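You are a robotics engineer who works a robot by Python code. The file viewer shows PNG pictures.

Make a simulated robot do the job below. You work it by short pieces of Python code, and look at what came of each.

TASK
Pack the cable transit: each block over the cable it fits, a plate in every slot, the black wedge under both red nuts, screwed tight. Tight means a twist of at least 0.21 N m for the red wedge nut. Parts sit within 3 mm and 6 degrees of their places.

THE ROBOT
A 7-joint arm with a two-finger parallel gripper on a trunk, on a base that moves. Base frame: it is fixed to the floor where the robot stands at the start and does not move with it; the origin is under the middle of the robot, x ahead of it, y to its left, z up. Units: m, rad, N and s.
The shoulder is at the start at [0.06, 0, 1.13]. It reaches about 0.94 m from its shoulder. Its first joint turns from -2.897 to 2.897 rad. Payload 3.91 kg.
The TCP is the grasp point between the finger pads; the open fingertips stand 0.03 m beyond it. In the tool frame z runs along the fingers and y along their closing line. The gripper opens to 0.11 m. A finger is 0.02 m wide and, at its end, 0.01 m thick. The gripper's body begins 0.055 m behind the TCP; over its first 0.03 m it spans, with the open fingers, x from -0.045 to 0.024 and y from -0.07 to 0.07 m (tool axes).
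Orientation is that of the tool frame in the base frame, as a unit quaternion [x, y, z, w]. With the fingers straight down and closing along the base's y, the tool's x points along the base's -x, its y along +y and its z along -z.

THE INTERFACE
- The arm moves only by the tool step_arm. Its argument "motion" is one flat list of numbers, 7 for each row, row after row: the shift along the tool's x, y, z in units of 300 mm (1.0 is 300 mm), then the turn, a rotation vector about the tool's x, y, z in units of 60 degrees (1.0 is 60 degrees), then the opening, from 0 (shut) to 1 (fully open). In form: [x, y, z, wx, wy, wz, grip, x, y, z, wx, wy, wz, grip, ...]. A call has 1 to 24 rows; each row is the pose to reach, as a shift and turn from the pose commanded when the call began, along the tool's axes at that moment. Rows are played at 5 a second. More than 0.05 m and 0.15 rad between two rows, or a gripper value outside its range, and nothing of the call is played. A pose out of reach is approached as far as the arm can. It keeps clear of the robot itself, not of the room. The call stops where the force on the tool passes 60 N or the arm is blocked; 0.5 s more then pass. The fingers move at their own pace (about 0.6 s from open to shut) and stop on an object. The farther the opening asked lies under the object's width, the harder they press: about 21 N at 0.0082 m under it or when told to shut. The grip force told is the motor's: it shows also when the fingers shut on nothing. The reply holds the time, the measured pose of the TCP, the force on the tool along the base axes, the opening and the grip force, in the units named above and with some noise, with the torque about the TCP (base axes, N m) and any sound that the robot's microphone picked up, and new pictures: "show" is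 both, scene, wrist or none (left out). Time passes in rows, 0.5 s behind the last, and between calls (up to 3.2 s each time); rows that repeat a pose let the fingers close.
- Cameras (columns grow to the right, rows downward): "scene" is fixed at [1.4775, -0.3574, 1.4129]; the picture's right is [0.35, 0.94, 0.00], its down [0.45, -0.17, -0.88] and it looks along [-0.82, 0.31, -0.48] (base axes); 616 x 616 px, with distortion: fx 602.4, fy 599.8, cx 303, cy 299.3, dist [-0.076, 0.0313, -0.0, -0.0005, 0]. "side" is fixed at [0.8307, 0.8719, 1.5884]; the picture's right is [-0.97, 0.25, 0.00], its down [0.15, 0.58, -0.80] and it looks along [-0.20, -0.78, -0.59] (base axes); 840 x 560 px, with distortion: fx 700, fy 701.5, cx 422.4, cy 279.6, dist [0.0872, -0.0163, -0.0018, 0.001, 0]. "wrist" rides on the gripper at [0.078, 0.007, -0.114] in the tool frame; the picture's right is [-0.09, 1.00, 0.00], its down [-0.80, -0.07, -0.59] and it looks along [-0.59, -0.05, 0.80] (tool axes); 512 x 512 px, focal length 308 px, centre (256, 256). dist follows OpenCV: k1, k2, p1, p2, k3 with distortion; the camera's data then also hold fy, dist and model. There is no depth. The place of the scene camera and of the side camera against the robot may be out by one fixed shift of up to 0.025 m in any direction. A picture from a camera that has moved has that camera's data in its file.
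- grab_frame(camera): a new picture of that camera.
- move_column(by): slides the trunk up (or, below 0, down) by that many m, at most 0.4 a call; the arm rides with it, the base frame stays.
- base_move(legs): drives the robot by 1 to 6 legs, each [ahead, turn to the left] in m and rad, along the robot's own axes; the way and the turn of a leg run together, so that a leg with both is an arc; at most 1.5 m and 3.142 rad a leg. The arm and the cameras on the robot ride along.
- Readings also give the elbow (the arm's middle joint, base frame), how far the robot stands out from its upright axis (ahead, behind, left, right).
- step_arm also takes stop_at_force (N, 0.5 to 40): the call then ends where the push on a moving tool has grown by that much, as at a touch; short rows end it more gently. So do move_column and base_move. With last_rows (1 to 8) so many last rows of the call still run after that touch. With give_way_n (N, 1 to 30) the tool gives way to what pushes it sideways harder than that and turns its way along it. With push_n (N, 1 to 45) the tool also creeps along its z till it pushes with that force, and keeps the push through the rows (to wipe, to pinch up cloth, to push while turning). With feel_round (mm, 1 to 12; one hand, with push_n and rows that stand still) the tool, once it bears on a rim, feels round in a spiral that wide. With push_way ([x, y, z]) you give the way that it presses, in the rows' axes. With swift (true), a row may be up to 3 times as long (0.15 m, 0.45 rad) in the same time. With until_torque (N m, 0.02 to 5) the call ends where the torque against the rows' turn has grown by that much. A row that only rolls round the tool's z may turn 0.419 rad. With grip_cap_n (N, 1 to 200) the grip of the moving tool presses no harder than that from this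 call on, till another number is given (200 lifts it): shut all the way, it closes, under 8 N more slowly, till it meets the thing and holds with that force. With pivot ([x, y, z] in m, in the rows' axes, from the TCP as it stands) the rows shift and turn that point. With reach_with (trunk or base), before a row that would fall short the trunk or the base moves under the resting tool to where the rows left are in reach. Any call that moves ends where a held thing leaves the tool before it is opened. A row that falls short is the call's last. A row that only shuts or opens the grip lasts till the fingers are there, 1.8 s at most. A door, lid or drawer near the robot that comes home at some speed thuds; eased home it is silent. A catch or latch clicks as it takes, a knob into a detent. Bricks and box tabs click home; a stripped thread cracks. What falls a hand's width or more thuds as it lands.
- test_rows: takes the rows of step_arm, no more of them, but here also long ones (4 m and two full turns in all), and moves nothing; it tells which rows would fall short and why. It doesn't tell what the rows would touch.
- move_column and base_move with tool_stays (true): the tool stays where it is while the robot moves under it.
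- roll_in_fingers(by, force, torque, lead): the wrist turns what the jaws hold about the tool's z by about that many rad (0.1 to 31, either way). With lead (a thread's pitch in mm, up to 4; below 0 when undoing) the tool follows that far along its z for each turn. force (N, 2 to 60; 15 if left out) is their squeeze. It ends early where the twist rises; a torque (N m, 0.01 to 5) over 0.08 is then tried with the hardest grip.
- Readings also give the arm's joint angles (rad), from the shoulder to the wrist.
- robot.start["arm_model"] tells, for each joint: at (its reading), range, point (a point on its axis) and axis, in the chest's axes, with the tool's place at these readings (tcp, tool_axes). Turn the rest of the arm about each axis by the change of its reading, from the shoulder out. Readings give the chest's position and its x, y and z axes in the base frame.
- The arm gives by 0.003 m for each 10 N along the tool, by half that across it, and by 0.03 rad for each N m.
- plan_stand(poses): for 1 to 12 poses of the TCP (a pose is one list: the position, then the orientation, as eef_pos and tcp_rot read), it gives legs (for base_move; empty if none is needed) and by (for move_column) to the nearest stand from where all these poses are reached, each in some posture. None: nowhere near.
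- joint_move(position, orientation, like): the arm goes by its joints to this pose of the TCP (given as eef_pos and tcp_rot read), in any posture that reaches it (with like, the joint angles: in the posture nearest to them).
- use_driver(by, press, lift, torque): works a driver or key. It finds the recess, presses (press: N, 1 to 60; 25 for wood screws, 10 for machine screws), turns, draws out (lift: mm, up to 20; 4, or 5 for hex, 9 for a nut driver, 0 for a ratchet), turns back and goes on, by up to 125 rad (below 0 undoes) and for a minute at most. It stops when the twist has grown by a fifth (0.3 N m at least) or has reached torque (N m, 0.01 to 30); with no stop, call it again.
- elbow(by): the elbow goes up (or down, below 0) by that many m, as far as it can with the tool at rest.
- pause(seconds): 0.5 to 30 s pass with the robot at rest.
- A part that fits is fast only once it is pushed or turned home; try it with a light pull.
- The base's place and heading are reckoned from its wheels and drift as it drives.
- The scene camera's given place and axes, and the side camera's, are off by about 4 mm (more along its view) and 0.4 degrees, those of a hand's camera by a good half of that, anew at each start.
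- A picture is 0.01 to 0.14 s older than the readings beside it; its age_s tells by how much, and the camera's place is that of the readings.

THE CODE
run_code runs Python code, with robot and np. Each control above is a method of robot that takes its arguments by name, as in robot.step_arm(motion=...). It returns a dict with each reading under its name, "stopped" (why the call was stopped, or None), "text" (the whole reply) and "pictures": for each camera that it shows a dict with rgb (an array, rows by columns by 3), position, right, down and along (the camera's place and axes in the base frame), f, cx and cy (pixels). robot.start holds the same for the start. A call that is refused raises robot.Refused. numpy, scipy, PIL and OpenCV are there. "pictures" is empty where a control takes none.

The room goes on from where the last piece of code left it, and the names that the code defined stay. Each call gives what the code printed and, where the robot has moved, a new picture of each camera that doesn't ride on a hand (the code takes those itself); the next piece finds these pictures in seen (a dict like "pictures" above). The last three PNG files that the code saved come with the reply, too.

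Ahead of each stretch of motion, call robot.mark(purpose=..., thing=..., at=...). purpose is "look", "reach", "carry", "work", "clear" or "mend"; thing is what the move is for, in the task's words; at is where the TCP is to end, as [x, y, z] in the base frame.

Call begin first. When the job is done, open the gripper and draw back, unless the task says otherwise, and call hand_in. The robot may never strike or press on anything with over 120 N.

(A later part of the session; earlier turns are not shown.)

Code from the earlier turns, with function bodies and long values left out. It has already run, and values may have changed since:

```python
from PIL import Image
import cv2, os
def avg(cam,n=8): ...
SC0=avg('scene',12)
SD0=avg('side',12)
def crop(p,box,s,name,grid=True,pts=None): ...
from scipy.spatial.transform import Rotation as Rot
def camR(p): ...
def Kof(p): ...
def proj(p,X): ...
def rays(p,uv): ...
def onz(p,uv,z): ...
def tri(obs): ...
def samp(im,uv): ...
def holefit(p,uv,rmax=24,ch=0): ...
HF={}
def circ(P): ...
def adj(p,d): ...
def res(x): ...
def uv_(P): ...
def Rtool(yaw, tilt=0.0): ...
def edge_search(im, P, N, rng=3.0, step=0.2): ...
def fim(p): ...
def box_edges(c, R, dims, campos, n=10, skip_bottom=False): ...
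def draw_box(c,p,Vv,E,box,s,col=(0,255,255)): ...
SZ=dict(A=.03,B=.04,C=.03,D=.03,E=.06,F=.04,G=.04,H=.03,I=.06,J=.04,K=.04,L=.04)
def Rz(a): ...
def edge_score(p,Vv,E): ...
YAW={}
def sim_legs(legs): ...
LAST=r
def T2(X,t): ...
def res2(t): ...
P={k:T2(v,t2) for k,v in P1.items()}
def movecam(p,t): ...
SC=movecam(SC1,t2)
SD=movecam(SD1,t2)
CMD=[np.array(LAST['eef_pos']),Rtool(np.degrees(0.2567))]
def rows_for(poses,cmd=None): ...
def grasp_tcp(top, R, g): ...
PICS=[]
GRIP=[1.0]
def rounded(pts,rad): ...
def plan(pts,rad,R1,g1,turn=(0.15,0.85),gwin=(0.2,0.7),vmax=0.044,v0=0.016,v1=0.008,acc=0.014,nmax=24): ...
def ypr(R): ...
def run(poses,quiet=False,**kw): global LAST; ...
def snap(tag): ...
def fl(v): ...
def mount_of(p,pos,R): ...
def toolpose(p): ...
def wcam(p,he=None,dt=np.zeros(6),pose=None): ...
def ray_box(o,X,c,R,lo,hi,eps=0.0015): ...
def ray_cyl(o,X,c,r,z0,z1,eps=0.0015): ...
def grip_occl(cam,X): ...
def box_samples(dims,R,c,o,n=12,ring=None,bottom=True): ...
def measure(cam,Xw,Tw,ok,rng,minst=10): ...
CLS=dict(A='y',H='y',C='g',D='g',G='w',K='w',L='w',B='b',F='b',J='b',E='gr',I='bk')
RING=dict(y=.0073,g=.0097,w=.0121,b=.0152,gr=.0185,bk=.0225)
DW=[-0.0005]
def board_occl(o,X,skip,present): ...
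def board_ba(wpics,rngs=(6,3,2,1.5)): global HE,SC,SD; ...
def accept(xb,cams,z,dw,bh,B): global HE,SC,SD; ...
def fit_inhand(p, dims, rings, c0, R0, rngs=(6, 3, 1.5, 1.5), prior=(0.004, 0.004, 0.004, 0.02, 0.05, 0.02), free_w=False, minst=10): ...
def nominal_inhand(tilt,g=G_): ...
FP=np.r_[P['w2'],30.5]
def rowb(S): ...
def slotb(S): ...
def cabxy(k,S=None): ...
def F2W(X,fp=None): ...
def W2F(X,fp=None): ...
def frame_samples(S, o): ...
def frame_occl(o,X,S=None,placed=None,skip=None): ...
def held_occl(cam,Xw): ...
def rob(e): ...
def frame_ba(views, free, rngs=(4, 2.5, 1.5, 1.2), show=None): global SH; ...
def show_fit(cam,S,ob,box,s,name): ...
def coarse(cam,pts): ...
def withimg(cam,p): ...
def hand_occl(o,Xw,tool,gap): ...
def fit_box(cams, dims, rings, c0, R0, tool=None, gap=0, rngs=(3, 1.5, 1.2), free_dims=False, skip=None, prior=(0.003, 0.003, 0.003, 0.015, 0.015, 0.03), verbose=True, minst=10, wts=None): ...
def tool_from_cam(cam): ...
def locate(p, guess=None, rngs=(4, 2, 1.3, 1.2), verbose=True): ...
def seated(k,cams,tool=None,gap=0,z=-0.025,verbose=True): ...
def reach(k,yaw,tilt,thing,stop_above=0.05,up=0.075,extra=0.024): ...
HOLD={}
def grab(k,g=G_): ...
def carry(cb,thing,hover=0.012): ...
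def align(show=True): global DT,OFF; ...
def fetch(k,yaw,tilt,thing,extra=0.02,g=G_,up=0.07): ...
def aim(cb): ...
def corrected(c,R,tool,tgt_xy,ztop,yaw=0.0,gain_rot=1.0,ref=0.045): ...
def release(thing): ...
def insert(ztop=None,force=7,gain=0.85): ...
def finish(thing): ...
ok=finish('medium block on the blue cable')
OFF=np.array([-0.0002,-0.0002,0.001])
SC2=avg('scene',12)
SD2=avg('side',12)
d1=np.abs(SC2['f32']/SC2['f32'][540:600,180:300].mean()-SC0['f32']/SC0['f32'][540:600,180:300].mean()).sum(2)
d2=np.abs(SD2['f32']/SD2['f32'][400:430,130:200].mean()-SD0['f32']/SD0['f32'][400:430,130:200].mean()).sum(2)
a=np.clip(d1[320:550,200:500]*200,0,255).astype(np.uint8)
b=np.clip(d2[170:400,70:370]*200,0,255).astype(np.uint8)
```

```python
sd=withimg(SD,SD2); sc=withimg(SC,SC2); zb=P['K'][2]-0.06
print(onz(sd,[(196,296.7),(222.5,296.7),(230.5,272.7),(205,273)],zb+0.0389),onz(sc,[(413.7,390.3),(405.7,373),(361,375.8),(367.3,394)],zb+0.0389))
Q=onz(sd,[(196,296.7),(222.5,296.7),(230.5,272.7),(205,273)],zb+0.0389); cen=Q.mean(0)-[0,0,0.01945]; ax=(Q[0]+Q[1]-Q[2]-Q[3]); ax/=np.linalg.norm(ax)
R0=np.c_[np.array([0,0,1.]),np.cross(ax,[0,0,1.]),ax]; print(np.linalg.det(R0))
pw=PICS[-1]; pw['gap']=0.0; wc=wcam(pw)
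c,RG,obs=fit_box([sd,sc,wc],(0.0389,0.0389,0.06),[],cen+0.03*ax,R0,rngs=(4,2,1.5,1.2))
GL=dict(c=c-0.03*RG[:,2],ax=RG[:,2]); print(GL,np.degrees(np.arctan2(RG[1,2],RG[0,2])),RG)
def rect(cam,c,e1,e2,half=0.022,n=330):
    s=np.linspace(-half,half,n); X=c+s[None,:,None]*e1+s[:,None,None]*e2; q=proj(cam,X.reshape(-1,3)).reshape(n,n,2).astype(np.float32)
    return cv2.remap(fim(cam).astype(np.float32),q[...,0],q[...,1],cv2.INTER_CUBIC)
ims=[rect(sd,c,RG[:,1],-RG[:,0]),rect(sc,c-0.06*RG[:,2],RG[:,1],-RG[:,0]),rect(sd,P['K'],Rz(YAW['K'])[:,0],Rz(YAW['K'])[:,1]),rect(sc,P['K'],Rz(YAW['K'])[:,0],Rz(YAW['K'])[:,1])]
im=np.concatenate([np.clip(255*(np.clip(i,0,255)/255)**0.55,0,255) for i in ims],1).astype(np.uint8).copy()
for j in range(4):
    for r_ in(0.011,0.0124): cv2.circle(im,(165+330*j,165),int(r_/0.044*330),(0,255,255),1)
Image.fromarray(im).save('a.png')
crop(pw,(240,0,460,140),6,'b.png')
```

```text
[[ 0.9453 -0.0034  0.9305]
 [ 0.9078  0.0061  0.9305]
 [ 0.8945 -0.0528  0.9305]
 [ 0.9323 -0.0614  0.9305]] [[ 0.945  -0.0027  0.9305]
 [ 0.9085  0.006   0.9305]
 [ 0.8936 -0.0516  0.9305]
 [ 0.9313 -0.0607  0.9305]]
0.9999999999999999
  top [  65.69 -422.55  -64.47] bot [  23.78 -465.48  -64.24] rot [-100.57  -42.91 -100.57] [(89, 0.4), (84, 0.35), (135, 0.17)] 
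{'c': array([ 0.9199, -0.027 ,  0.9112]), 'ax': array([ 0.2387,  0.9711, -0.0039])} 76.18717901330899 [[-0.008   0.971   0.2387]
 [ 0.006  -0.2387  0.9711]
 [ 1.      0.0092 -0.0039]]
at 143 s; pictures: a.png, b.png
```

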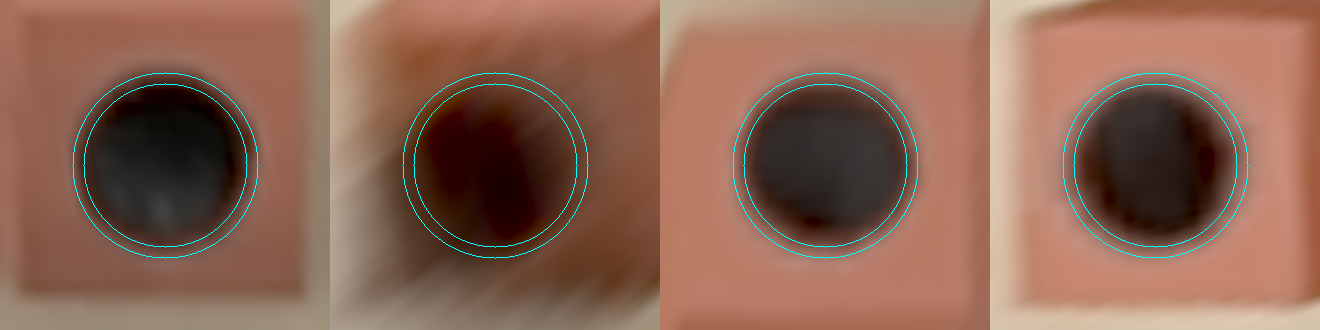

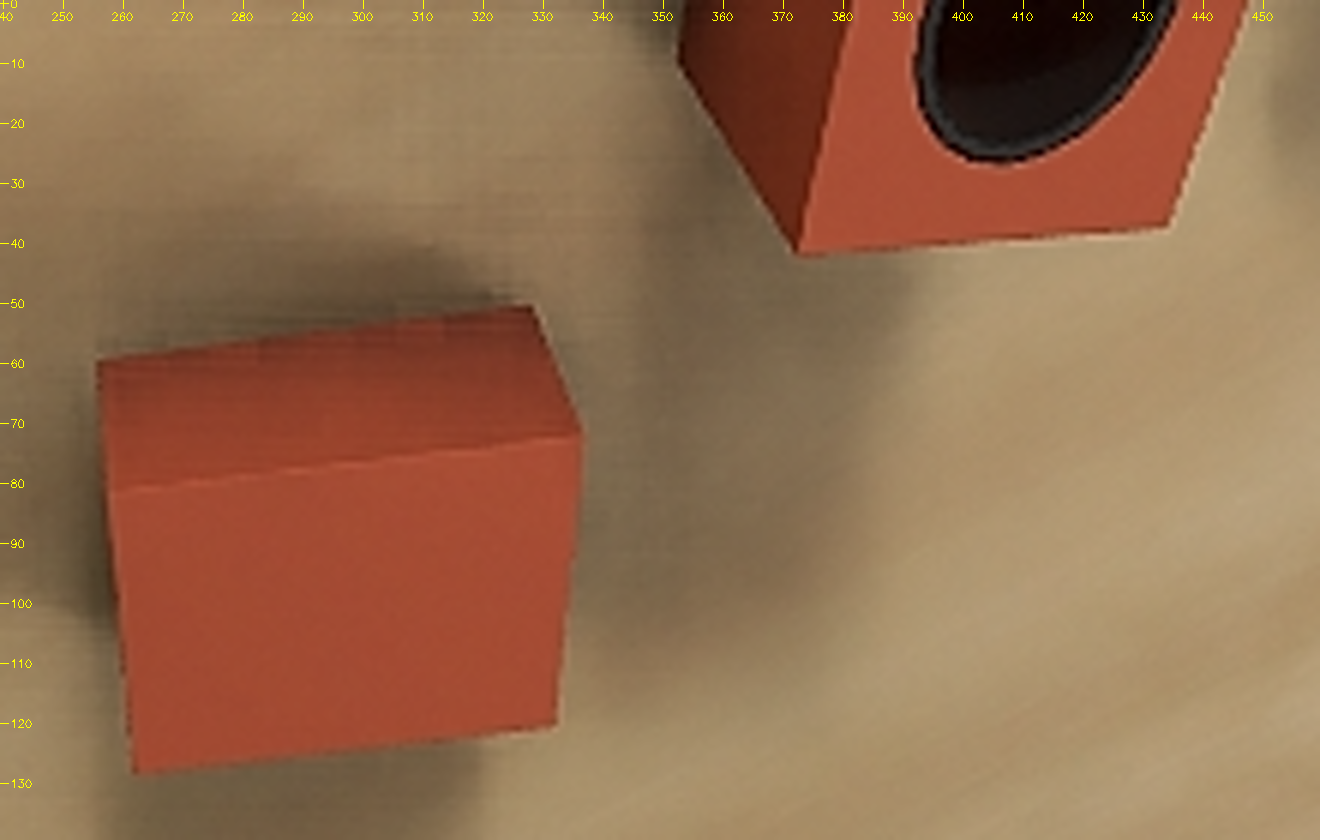

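```python
G_=0.022
k='K'; g=G_; R=Rtool(YAW[k]); gp=grasp_tcp(P[k],R,g); GRIP[0]=0.0
robot.mark(purpose='reach',thing='medium block for a white cable',at=fl(gp))
ps=plan([np.r_[gp[:2],gp[2]+0.095],gp],[(0.08,0.045)],R,(SZ[k]+0.016)/0.11,turn=(0,0.6),gwin=(0,1),v1=0.003,acc=0.012)
r=run(ps+[(gp,R,0.0)])
HOLD.update(k=k,tilt=0,g=g); p=snap('grip'+k)
w=SZ[k]+DW[0]; dims=(w,w,0.06); c,Rb,_=fit_inhand(p,dims,[((0,0),RING[CLS[k]])],*nominal_inhand(0,g),rngs=(5,3,1.5)); HOLD.update(c=c,Rb=Rb,dims=dims)
crop(p,(0,100,400,320),3,'a.png')
```

```text
t 145.9 n 9 stop None pos [0.8727 0.0538 0.9615] err mm [-1.5  2.6  1.9] rot err deg [-0.13 -0.1  -0.05] F [0.1, -0.3, 1.0] M [-0.02, -0.05, -0.03] gap 0.0389 20.6
    ["joints allow a turn about the tool's z of: [2.967, -4.189]"]
inhand top [-1.99  0.42 10.05] drot deg [0.51 0.12 0.01] ring 1.026 n 151 med 0.19 [(0, 0.23), (1, 0.12), (2, 0.14), (3, 0.09)]
at 146 s; pictures: scene, side, a.png
```

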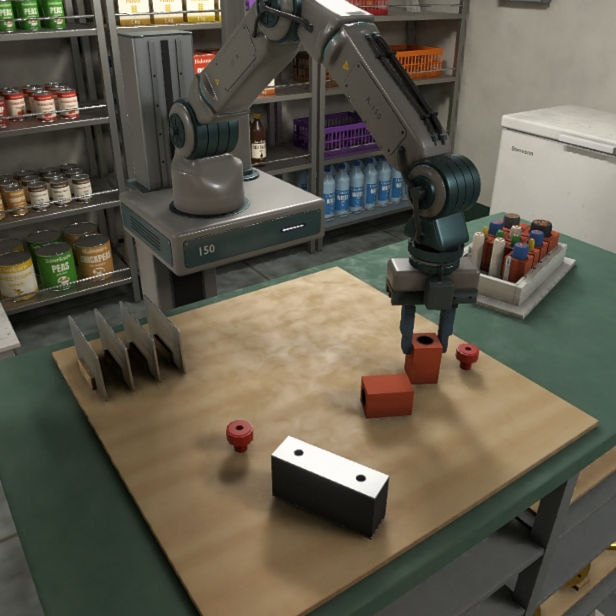

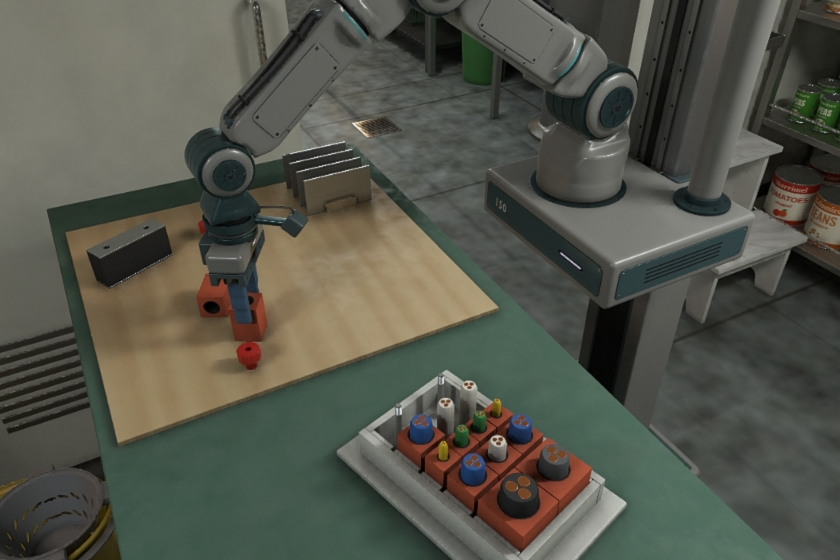

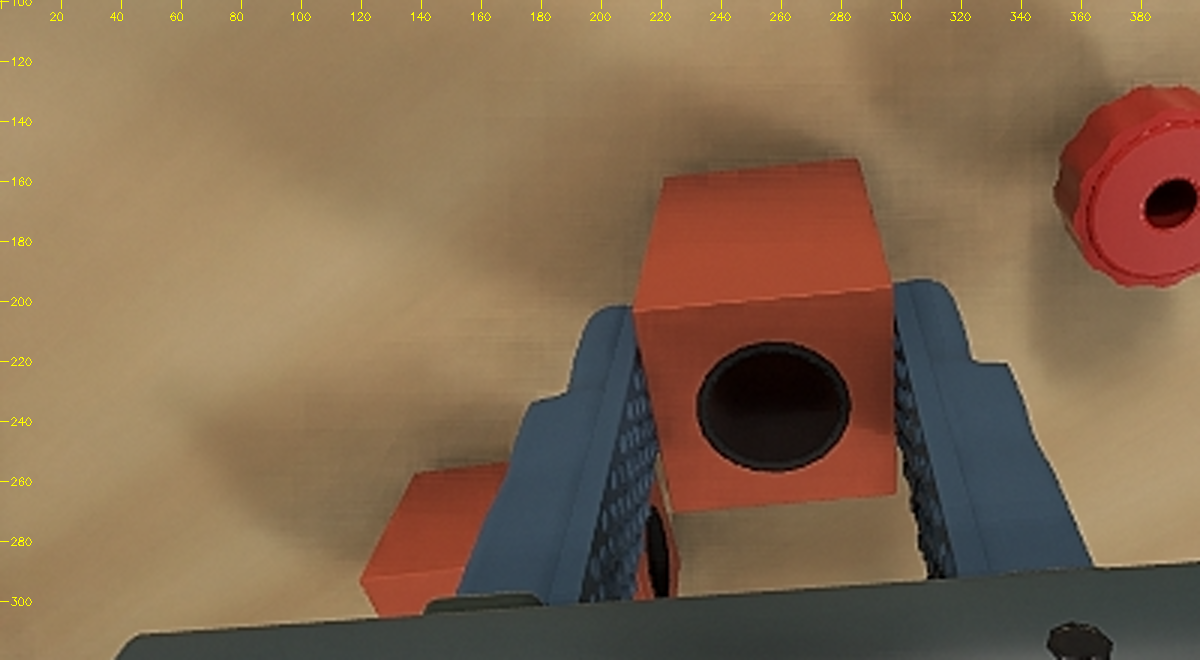

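```python
CMD[0]=CMD[0]+[-0.0009,0.0026,0.0014]
_run=run
def run(poses,**kw):
    r=_run(poses,**kw)
    if r['stopped']: CMD[0]=np.array(r['eef_pos']); CMD[1]=Rot.from_quat(r['tcp_rot'])
    return r
def carry(cb,thing,hover=0.012,vmax=0.042):
    k=HOLD['k']; R=Rtool(FP[3]+0.15,HOLD['tilt']); top=F2W(np.r_[cabxy(cb),hover+0.06]); hv=top-R.apply(HOLD['c'])-OFF
    robot.mark(purpose='carry',thing=thing,at=fl(hv-[0,0,hover+0.06]))
    p0=CMD[0].copy(); zc=hv[2]+0.024; L=np.linalg.norm(hv[:2]-p0[:2])+2*zc-p0[2]-hv[2]
    ps=plan([np.r_[p0[:2],zc],np.r_[hv[:2],zc],hv],[(zc-p0[2]-0.05,0.08),(0.08,0.022)],R,0.0,turn=(0.06/L,1-0.025/L),vmax=vmax,v0=0.012,v1=0.010,acc=0.012)
    HOLD['cb']=cb; r=run(ps); assert r['stopped'] is None; return r
carry('w2','medium block onto the white cable'); align()
```

```text
t 149.1 n 14 stop None pos [0.6539 0.3321 1.0557] err mm [-0.8  0.4 -0.9] rot err deg [-0.05 -0.25 -0.16] F [-0.5, -0.4, -1.5] M [0.01, 0.0, 0.0] gap 0.0389 21.1
    ["joints allow a turn about the tool's z of: [3.316, -4.014]"]
inhand top [-1.74  0.51 10.  ] drot deg [-0.04 -0.36 -0.2 ] ring 1.024 n 151 med 0.2 [(0, 0.23), (1, 0.12), (2, 0.09), (3, 0.33)]
  loc n 352 med 0.25 inl 0.93 d [-1.9 -0.4 -1.2  1.1 -2.1 -0.1] tool-cmd [-1.   0.1  1.1 -2.3 -3.6 -3.1] tool-meas [-0.1 -0.3  2.1]
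  target [0. 0.]
  top [-0.89  0.74 72.27] bot [-0.39 -0.   12.28] rot [-0.71 -0.47  0.25] [(151, 0.17)] 
  top [-0.54  0.12 71.82] bot [-0.59 -0.3  11.82] rot [-0.41  0.05  0.5 ] [(82, 0.18), (81, 0.32)] 
  top [-0.74  0.7  72.05] bot [-0.33 -0.07 12.05] rot [-0.74 -0.39  0.1 ] [(151, 0.19), (83, 0.32), (83, 0.34)]
at 149 s; pictures: scene, side, a.png
```

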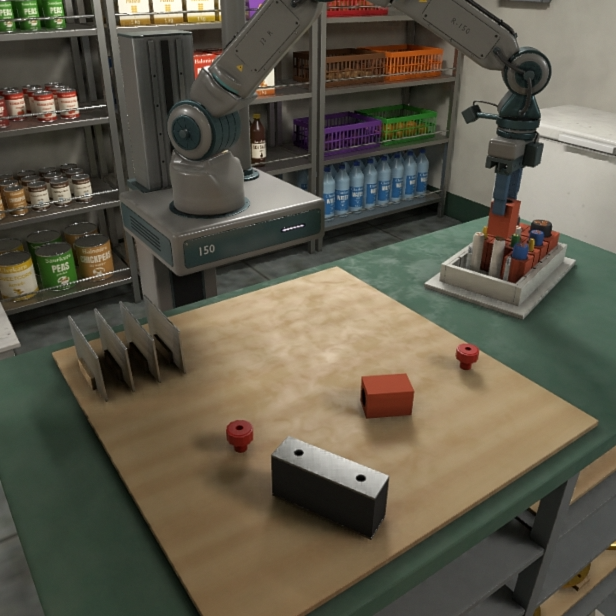

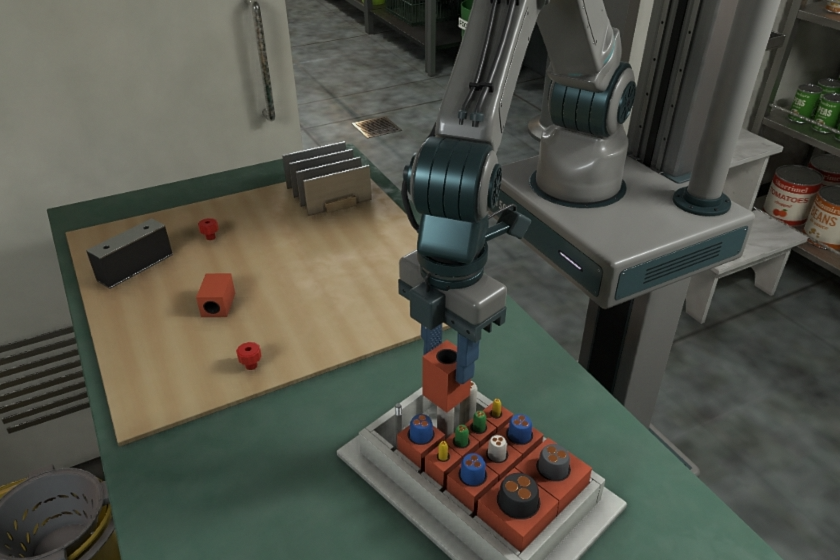

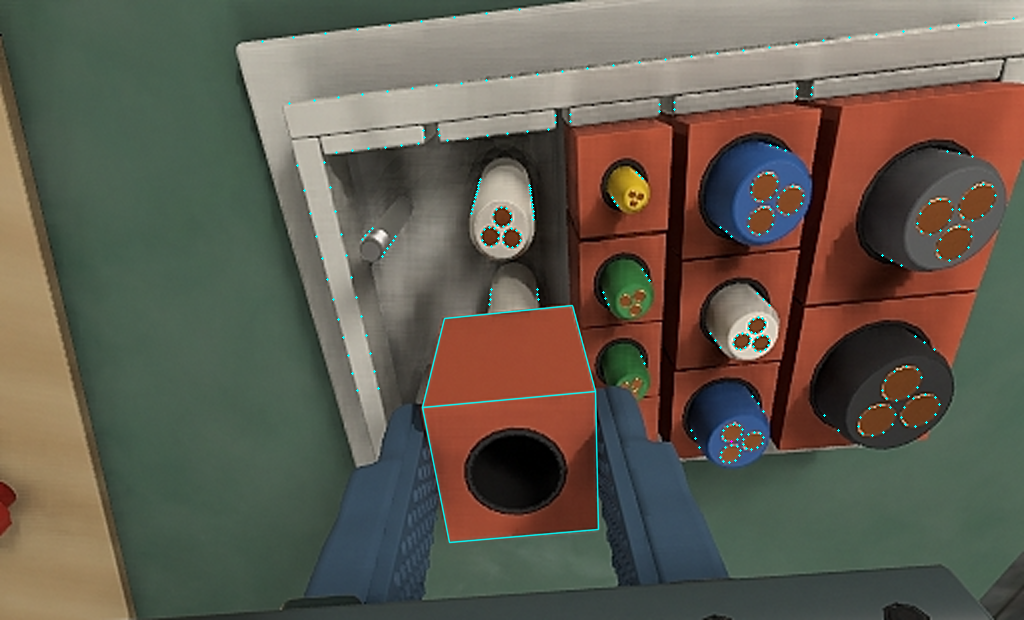

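```python
TYP=np.array([-0.0005,-0.0002,0.0])
ok=finish('medium block on the white cable'); print(ok)
axd=np.degrees(np.arctan2(GL['ax'][1],GL['ax'][0])); axv=np.array([np.cos(np.radians(axd)),np.sin(np.radians(axd)),0])
for al in(40,45,50):
    R=Rtool(axd,-al); tip=GL['c']+0.010*axv; gp=tip-0.03*R.apply([0,0,1])
    print(al,robot.test_rows(motion=rows_for([(CMD[0]+[0,0,0.07],CMD[1],0.5),(gp+[0,0,0.08],R,0.5),(gp,R,0.5)]))['text'])
crop(PICS[-3],(200,250,240,305),16,'c.png')
```

```text
aim [0. 0.] corr [ 0.8 -0.1 -4. ] ztop 0.4
t 152.4 n 8 stop None pos [0.6539 0.3316 0.9844] err mm [-1.7  0.  -0.6] rot err deg [-0.22  0.15  0.07] F [-1.8, 1.6, 0.3] M [0.03, 0.07, 0.0] gap 0.0389 20.4
    ["joints allow a turn about the tool's z of: [3.316, -4.014]"]
t 153.2 n 1 stop None pos [0.6561 0.3308 0.9848] err mm [ 0.5 -0.8 -0.2] rot err deg [-0.33  0.12  0.07] F [0.6, 0.5, 0.6] M [0.04, -0.01, 0.02] gap 0.0419 0.1
    ['mean force: [-0.11, 0.23, -0.27]', "joints allow a turn about the tool's z of: [3.316, -4.014]"]
  loc n 298 med 0.38 inl 0.94 d [-1.5 -0.7 -1.   2.1 -0.5 -0.9] tool-cmd [ 0.5 -1.   1.1 -4.2  1.9 -1.1] tool-meas [-0.1 -0.3  1.3]
  top [ -0.55  -0.33 -22.21] bot [ -0.25  -0.46 -82.21] rot [-0.12 -0.28 -0.05] [(104, 0.21)] 
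  seat [ -0.45  -0.34 -22.4 ]
True
40 every row is in reach
45 every row is in reach
50 every row is in reach
at 153 s; pictures: scene, side, b.png, c.png
```

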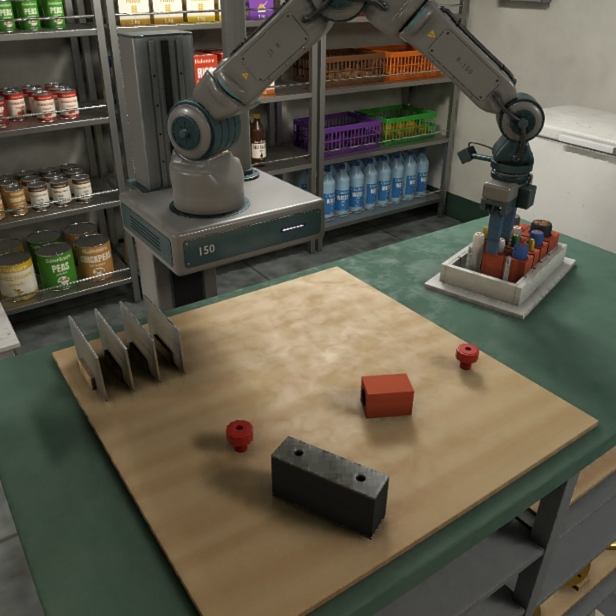

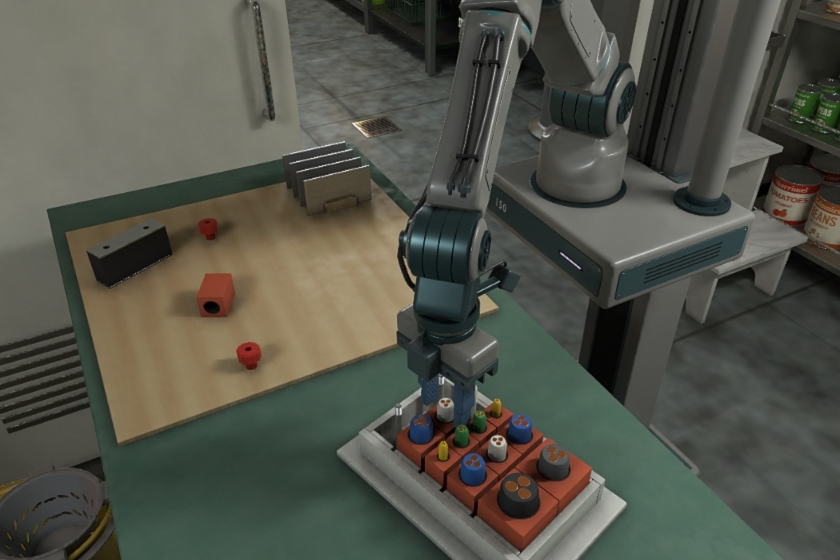

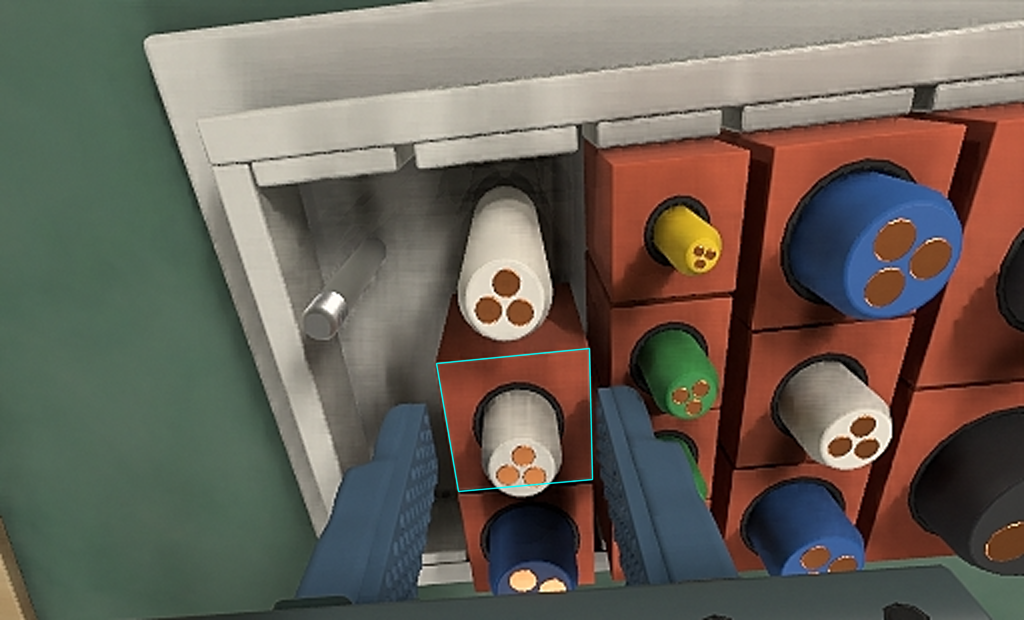

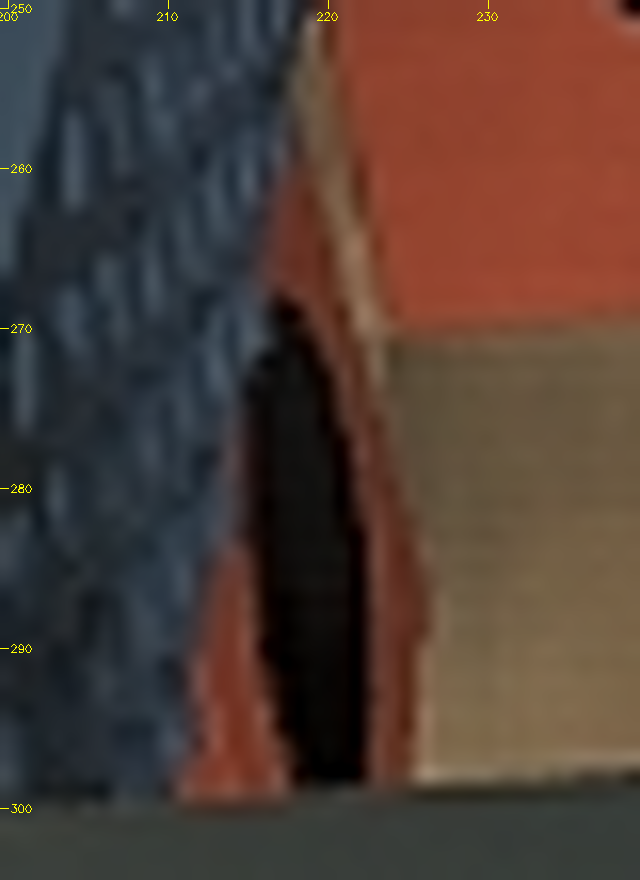

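```python
k='G'; al=45; R=Rtool(axd,-al); tip=GL['c']+0.012*axv-[0,0,0.002]; gp=tip-0.03*R.apply([0,0,1])
robot.mark(purpose='mend',thing='fallen medium block for a white cable',at=fl(gp))
p0=CMD[0].copy(); zc=p0[2]+0.075; L=np.linalg.norm(gp[:2]-p0[:2])+2*zc-p0[2]-gp[2]
ps=plan([np.r_[p0[:2],zc],np.r_[gp[:2],zc-0.02],gp],[(0.04,0.07),(0.08,0.06)],R,(0.04+0.02)/0.11,turn=(0.055/L,1-0.06/L),gwin=(0.06/L,1),vmax=0.04,v0=0.016,v1=0.003,acc=0.009); print(len(ps))
print(robot.test_rows(motion=rows_for(ps))['text'])
r=run(ps); print(r['joint angles'],r['chest position'])
p=snap('preG2'); cam=wcam(p); im=cv2.resize(p['rgb'][:320],None,fx=2,fy=2,interpolation=cv2.INTER_CUBIC).copy()
RGu=np.c_[np.array([0,0,-1.]),np.cross(axv,[0,0,-1.]),axv]
draw_box(im,cam,*box_edges(GL['c']+0.03*axv,RGu,(.0389,.0389,.06),cam['position']),np.zeros(2),2); Image.fromarray(im).save('a.png')
```

```text
18
every row is in reach
t 157.1 n 18 stop None pos [0.9284 0.004  0.9313] err mm [ 0.5 -1.3  0.9] rot err deg [-0.07 -0.07  0.04] F [-0.5, -0.6, -0.8] M [0.0, -0.02, -0.03] gap 0.06 0.2
    ["joints allow a turn about the tool's z of: [4.014, -2.094]"]
[-0.099, 1.363, 0.059, 0.592, -0.675, 1.695, -0.855] [0.2356, -0.1319, 1.1304]
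at 157 s; pictures: scene, side, a.png
```

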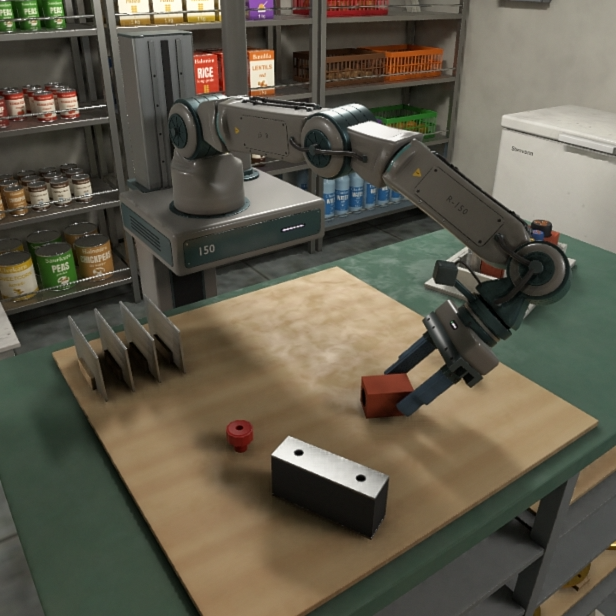

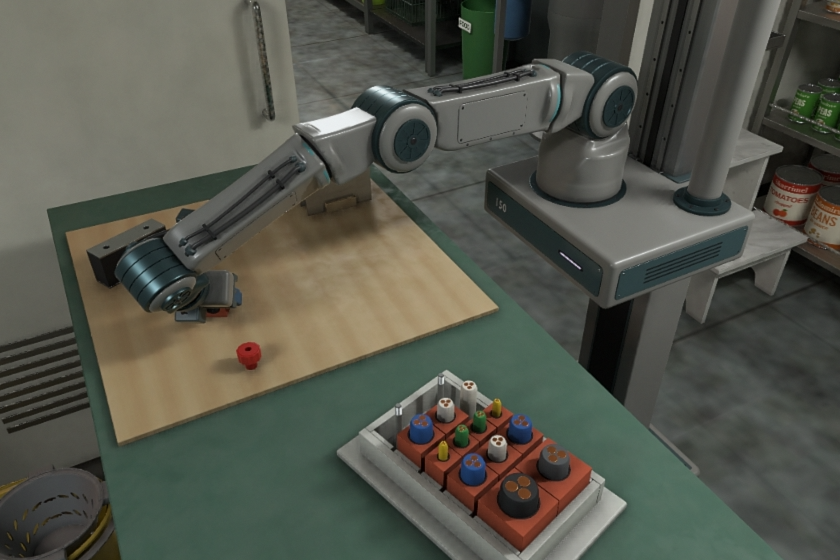

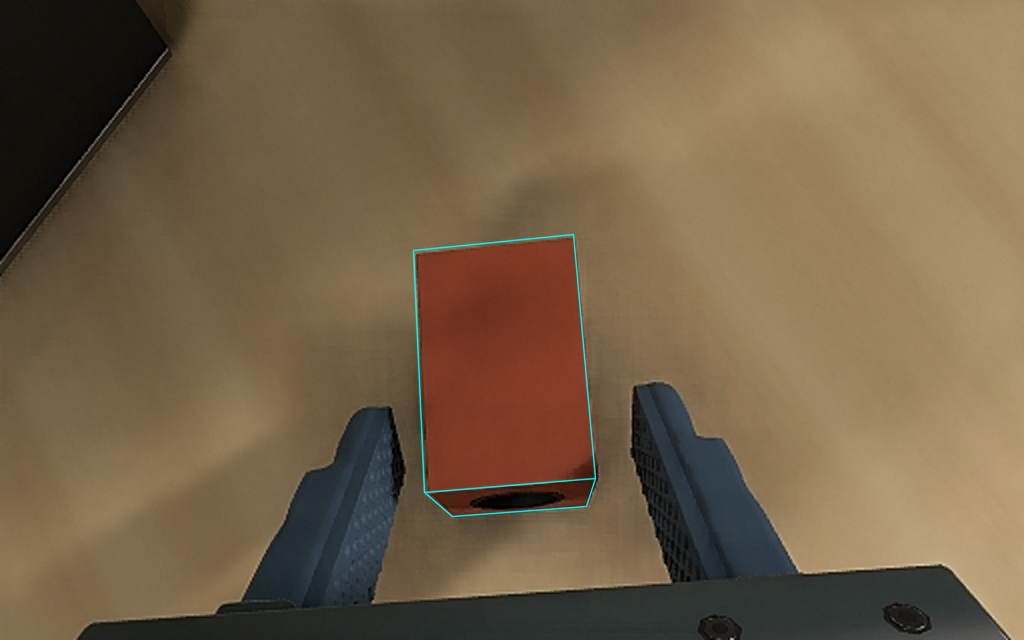

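```python
r=run([(CMD[0],CMD[1],0.0)]); p=snap('gripG2')
c0=CMD[1].inv().apply(GL['c']+0.03*axv-CMD[0]); _,R0=nominal_inhand(45); print(c0)
c,Rb,_=fit_inhand(p,(.0389,.0389,.06),[],c0,R0,rngs=(5,3,1.5)); HOLD.update(k='G',tilt=45,g=0.018,c=c,Rb=Rb,dims=(.0389,.0389,.06),cb='w1')
assert abs(r['finger_gap']-0.0389)<0.002
R=Rtool(FP[3]+0.15,45); top=F2W(np.r_[cabxy('w1'),0.072]); hv=top-R.apply(c)-OFF
robot.mark(purpose='carry',thing='medium block onto the last white cable',at=fl(hv-[0,0,0.065]))
p0=CMD[0].copy(); zc=hv[2]+0.03; L=np.linalg.norm(hv[:2]-p0[:2])+2*zc-p0[2]-hv[2]
ps=plan([np.r_[p0[:2],zc],np.r_[hv[:2],zc],hv],[(zc-p0[2]-0.03,0.10),(0.08,0.028)],R,0.0,turn=(0.035/L,1-0.04/L),vmax=0.032,v0=0.010,v1=0.008,acc=0.009); print(len(ps),hv)
tr=robot.test_rows(motion=rows_for(ps))['text']; print(tr)
if 'every row' in tr:
    r=run(ps); print(r['joint angles']); assert r['stopped'] is None; align()
```

```text
t 158.2 n 1 stop None pos [0.9285 0.0037 0.9314] err mm [ 0.6 -1.6  1. ] rot err deg [-0.05  0.08 -0.02] F [-0.1, 0.4, -0.2] M [0.01, 0.03, 0.01] gap 0.039 21.0
    ['mean force: [0.1, 0.3, 0.48]', "joints allow a turn about the tool's z of: [4.014, -2.094]"]
[-0.0113 -0.      0.0159]
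inhand top [-13.98   0.47  15.68] drot deg [ 0.64 -0.03 -0.15] ring 1.0 n 122 med 0.25 [(0, 0.24), (1, 0.24), (2, 0.12)]
21 [0.6044 0.3015 1.0477]
every row is in reach
t 163.2 n 21 stop None pos [0.6057 0.3006 1.0471] err mm [ 1.3 -0.9 -0.6] rot err deg [-0.39  0.01 -0.04] F [0.9, 0.0, -0.5] M [-0.01, 0.03, -0.01] gap 0.039 20.3
    ["joints allow a turn about the tool's z of: [3.665, -5.585]"]
[-1.67, 0.628, -1.044, 2.21, -0.716, -0.143, 1.381]
inhand top [-13.88   0.42  15.65] drot deg [-0.5  -0.05 -0.08] ring 0.951 n 151 med 0.22 [(0, 0.12), (1, 0.25), (2, 0.45), (3, 0.44)]
  loc n 272 med 0.33 inl 0.89 d [-1.2  0.3 -0.6  1.3  0.6  2.3] tool-cmd [ 1.3  0.2  2.1 -9.1  1.5 -1. ] tool-meas [-0.   1.2  2.7]
  target [-40.   0.]
  top [-38.3   -0.82  72.86] bot [-38.62  -1.5   12.87] rot [-0.65  0.3   0.16] [(151, 0.23)] 
  top [-38.5   -0.91  72.69] bot [-38.77  -1.99  12.7 ] rot [-1.02  0.25  0.41] [(107, 0.23), (109, 0.33)] 
  top [-38.38  -0.81  72.88] bot [-38.7   -1.54  12.88] rot [-0.69  0.3   0.12] [(151, 0.24), (107, 0.28), (109, 0.34)]
at 163 s; pictures: scene, side, a.png
```

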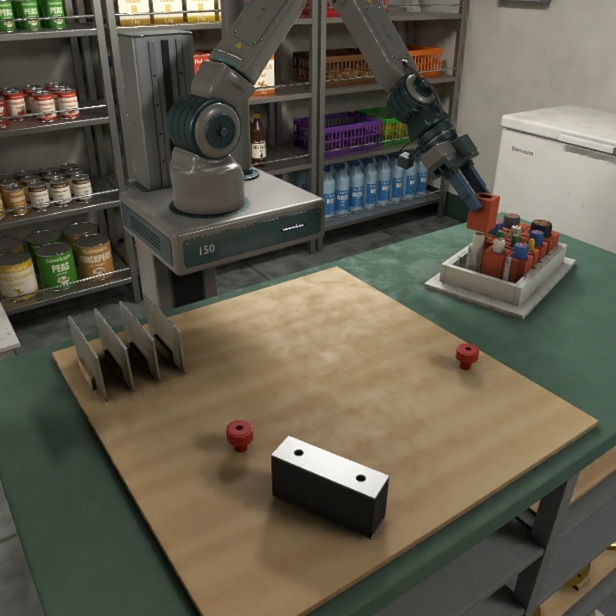

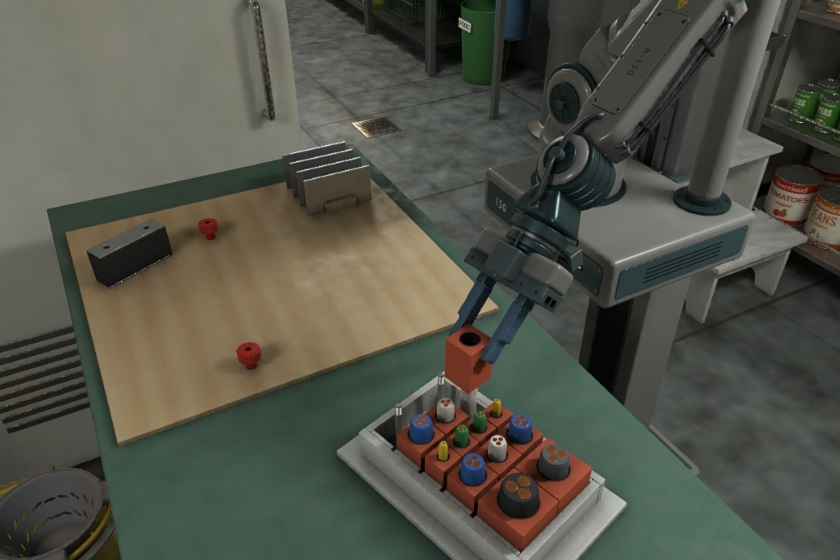

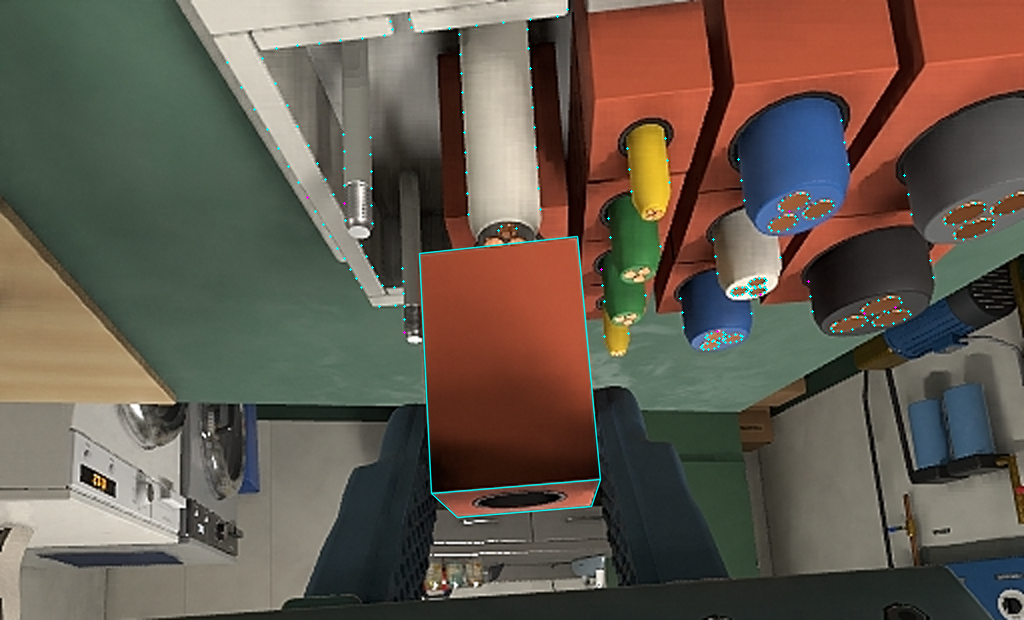

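```python
TYP=np.array([0.0006,-0.0001,0.0])
print(robot.test_rows(motion=rows_for([(CMD[0]-[0,0,z],CMD[1],0.0) for z in(0.02,0.04,0.06,0.075)]))['text'])
ok=finish('medium block on the last white cable'); print(ok,LAST['joint angles'])
```

```text
every row is in reach
  aim [-40.12   0.  ] corr [-1.6  0.  -4.1] ztop 7.5
t 166.2 n 8 stop None pos [0.6024 0.301  0.9824] err mm [-0.3 -0.6  0.2] rot err deg [ 0.02  0.   -0.02] F [-0.3, 0.8, -1.6] M [-0.02, 0.05, -0.02] gap 0.039 21.0
    ["joints allow a turn about the tool's z of: [4.887, -4.538]"]
t 167.1 n 1 stop None pos [0.6022 0.301  0.9823] err mm [-0.5 -0.6  0.1] rot err deg [ 0.02  0.   -0.02] F [-0.4, 0.4, -0.4] M [0.01, -0.01, -0.02] gap 0.0416 0.0
    ['mean force: [0.52, -1.65, -0.3]', "joints allow a turn about the tool's z of: [4.887, -4.538]"]
  loc n 307 med 0.61 inl 0.71 d [-0.5 -0.4  0.3 -2.4  4.7  0.2] tool-cmd [ 1.   0.5  1.8 -5.5  6.4 -1.4] tool-meas [1.6 1.  1.8]
  top [-40.38   0.06 -22.22] bot [-40.42   0.08 -82.22] rot [0.02 0.04 0.  ] [(82, 0.2)] 
  seat [-39.89   0.03 -22.4 ]
True [-1.655, 0.857, -1.028, 2.236, -0.55, -0.346, 1.382]
at 167 s; pictures: scene, side, b.png
```

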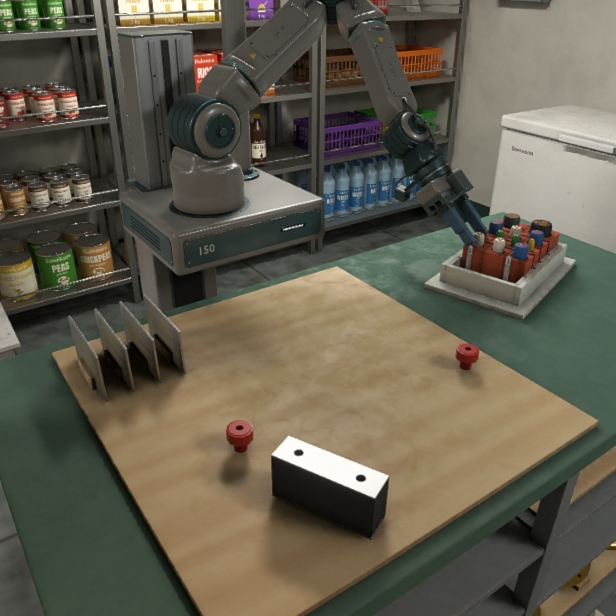

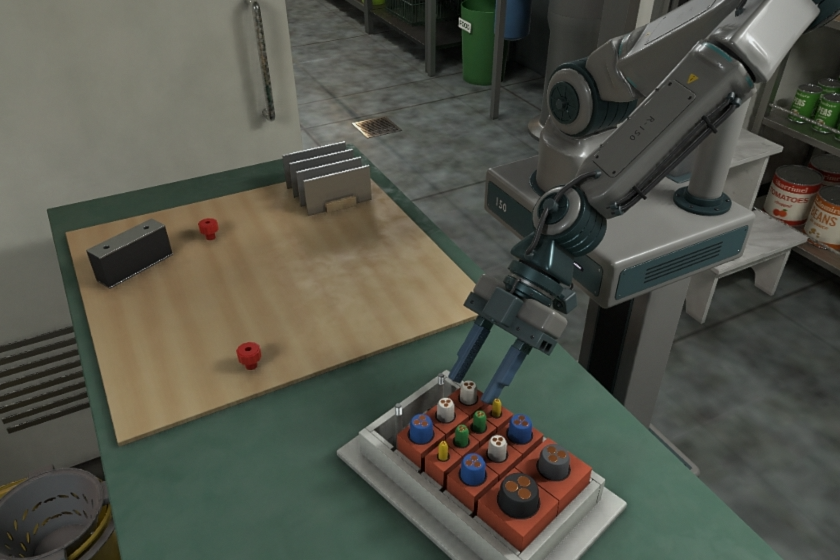

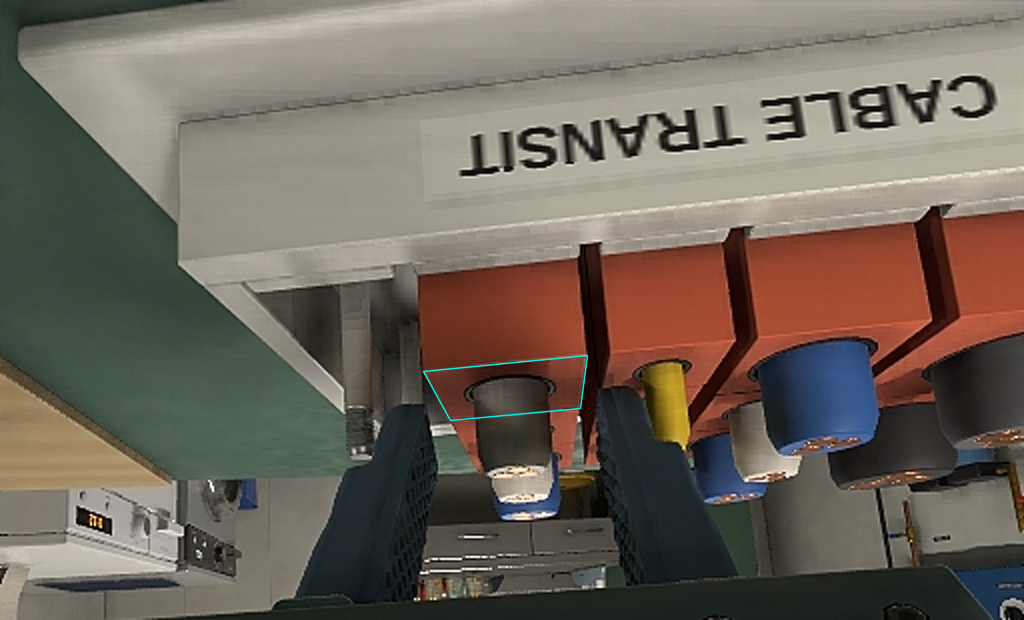

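```python
SC3=avg('scene',10); SD3=avg('side',10); sd=withimg(SD,SD3); sc=withimg(SC,SC3)
for i in '1234':
    a,b=P['p%sa'%i],P['p%sb'%i]; print(i,(a+b)/2,np.linalg.norm(a-b),np.degrees(np.arctan2(*(b-a)[1::-1])),(a[2]-zb,b[2]-zb))
crop(sd,(272,132,382,222),11,'a.png'); crop(sc,(55,285,195,410),9,'b.png')
crop(PICS[0],(70,0,390,135),4,'c.png')
```

```text
1 [ 0.6935 -0.2759  0.9637] 0.12799379225244303 13.806025557953097 (np.float64(0.07227550139874139), np.float64(0.07190704597628117))
2 [ 0.7025 -0.3123  0.9635] 0.12914269030212938 14.189737784047093 (np.float64(0.07177198327096357), np.float64(0.07208431031260876))
3 [ 0.7122 -0.3489  0.9635] 0.1284140898416484 14.269737026038369 (np.float64(0.07196797297607649), np.float64(0.07176630005184303))
4 [ 0.7211 -0.3859  0.9635] 0.12946352869798178 14.315416285274603 (np.float64(0.07186443294255129), np.float64(0.07192375707048904))
at 167 s; pictures: a.png, b.png, c.png
```

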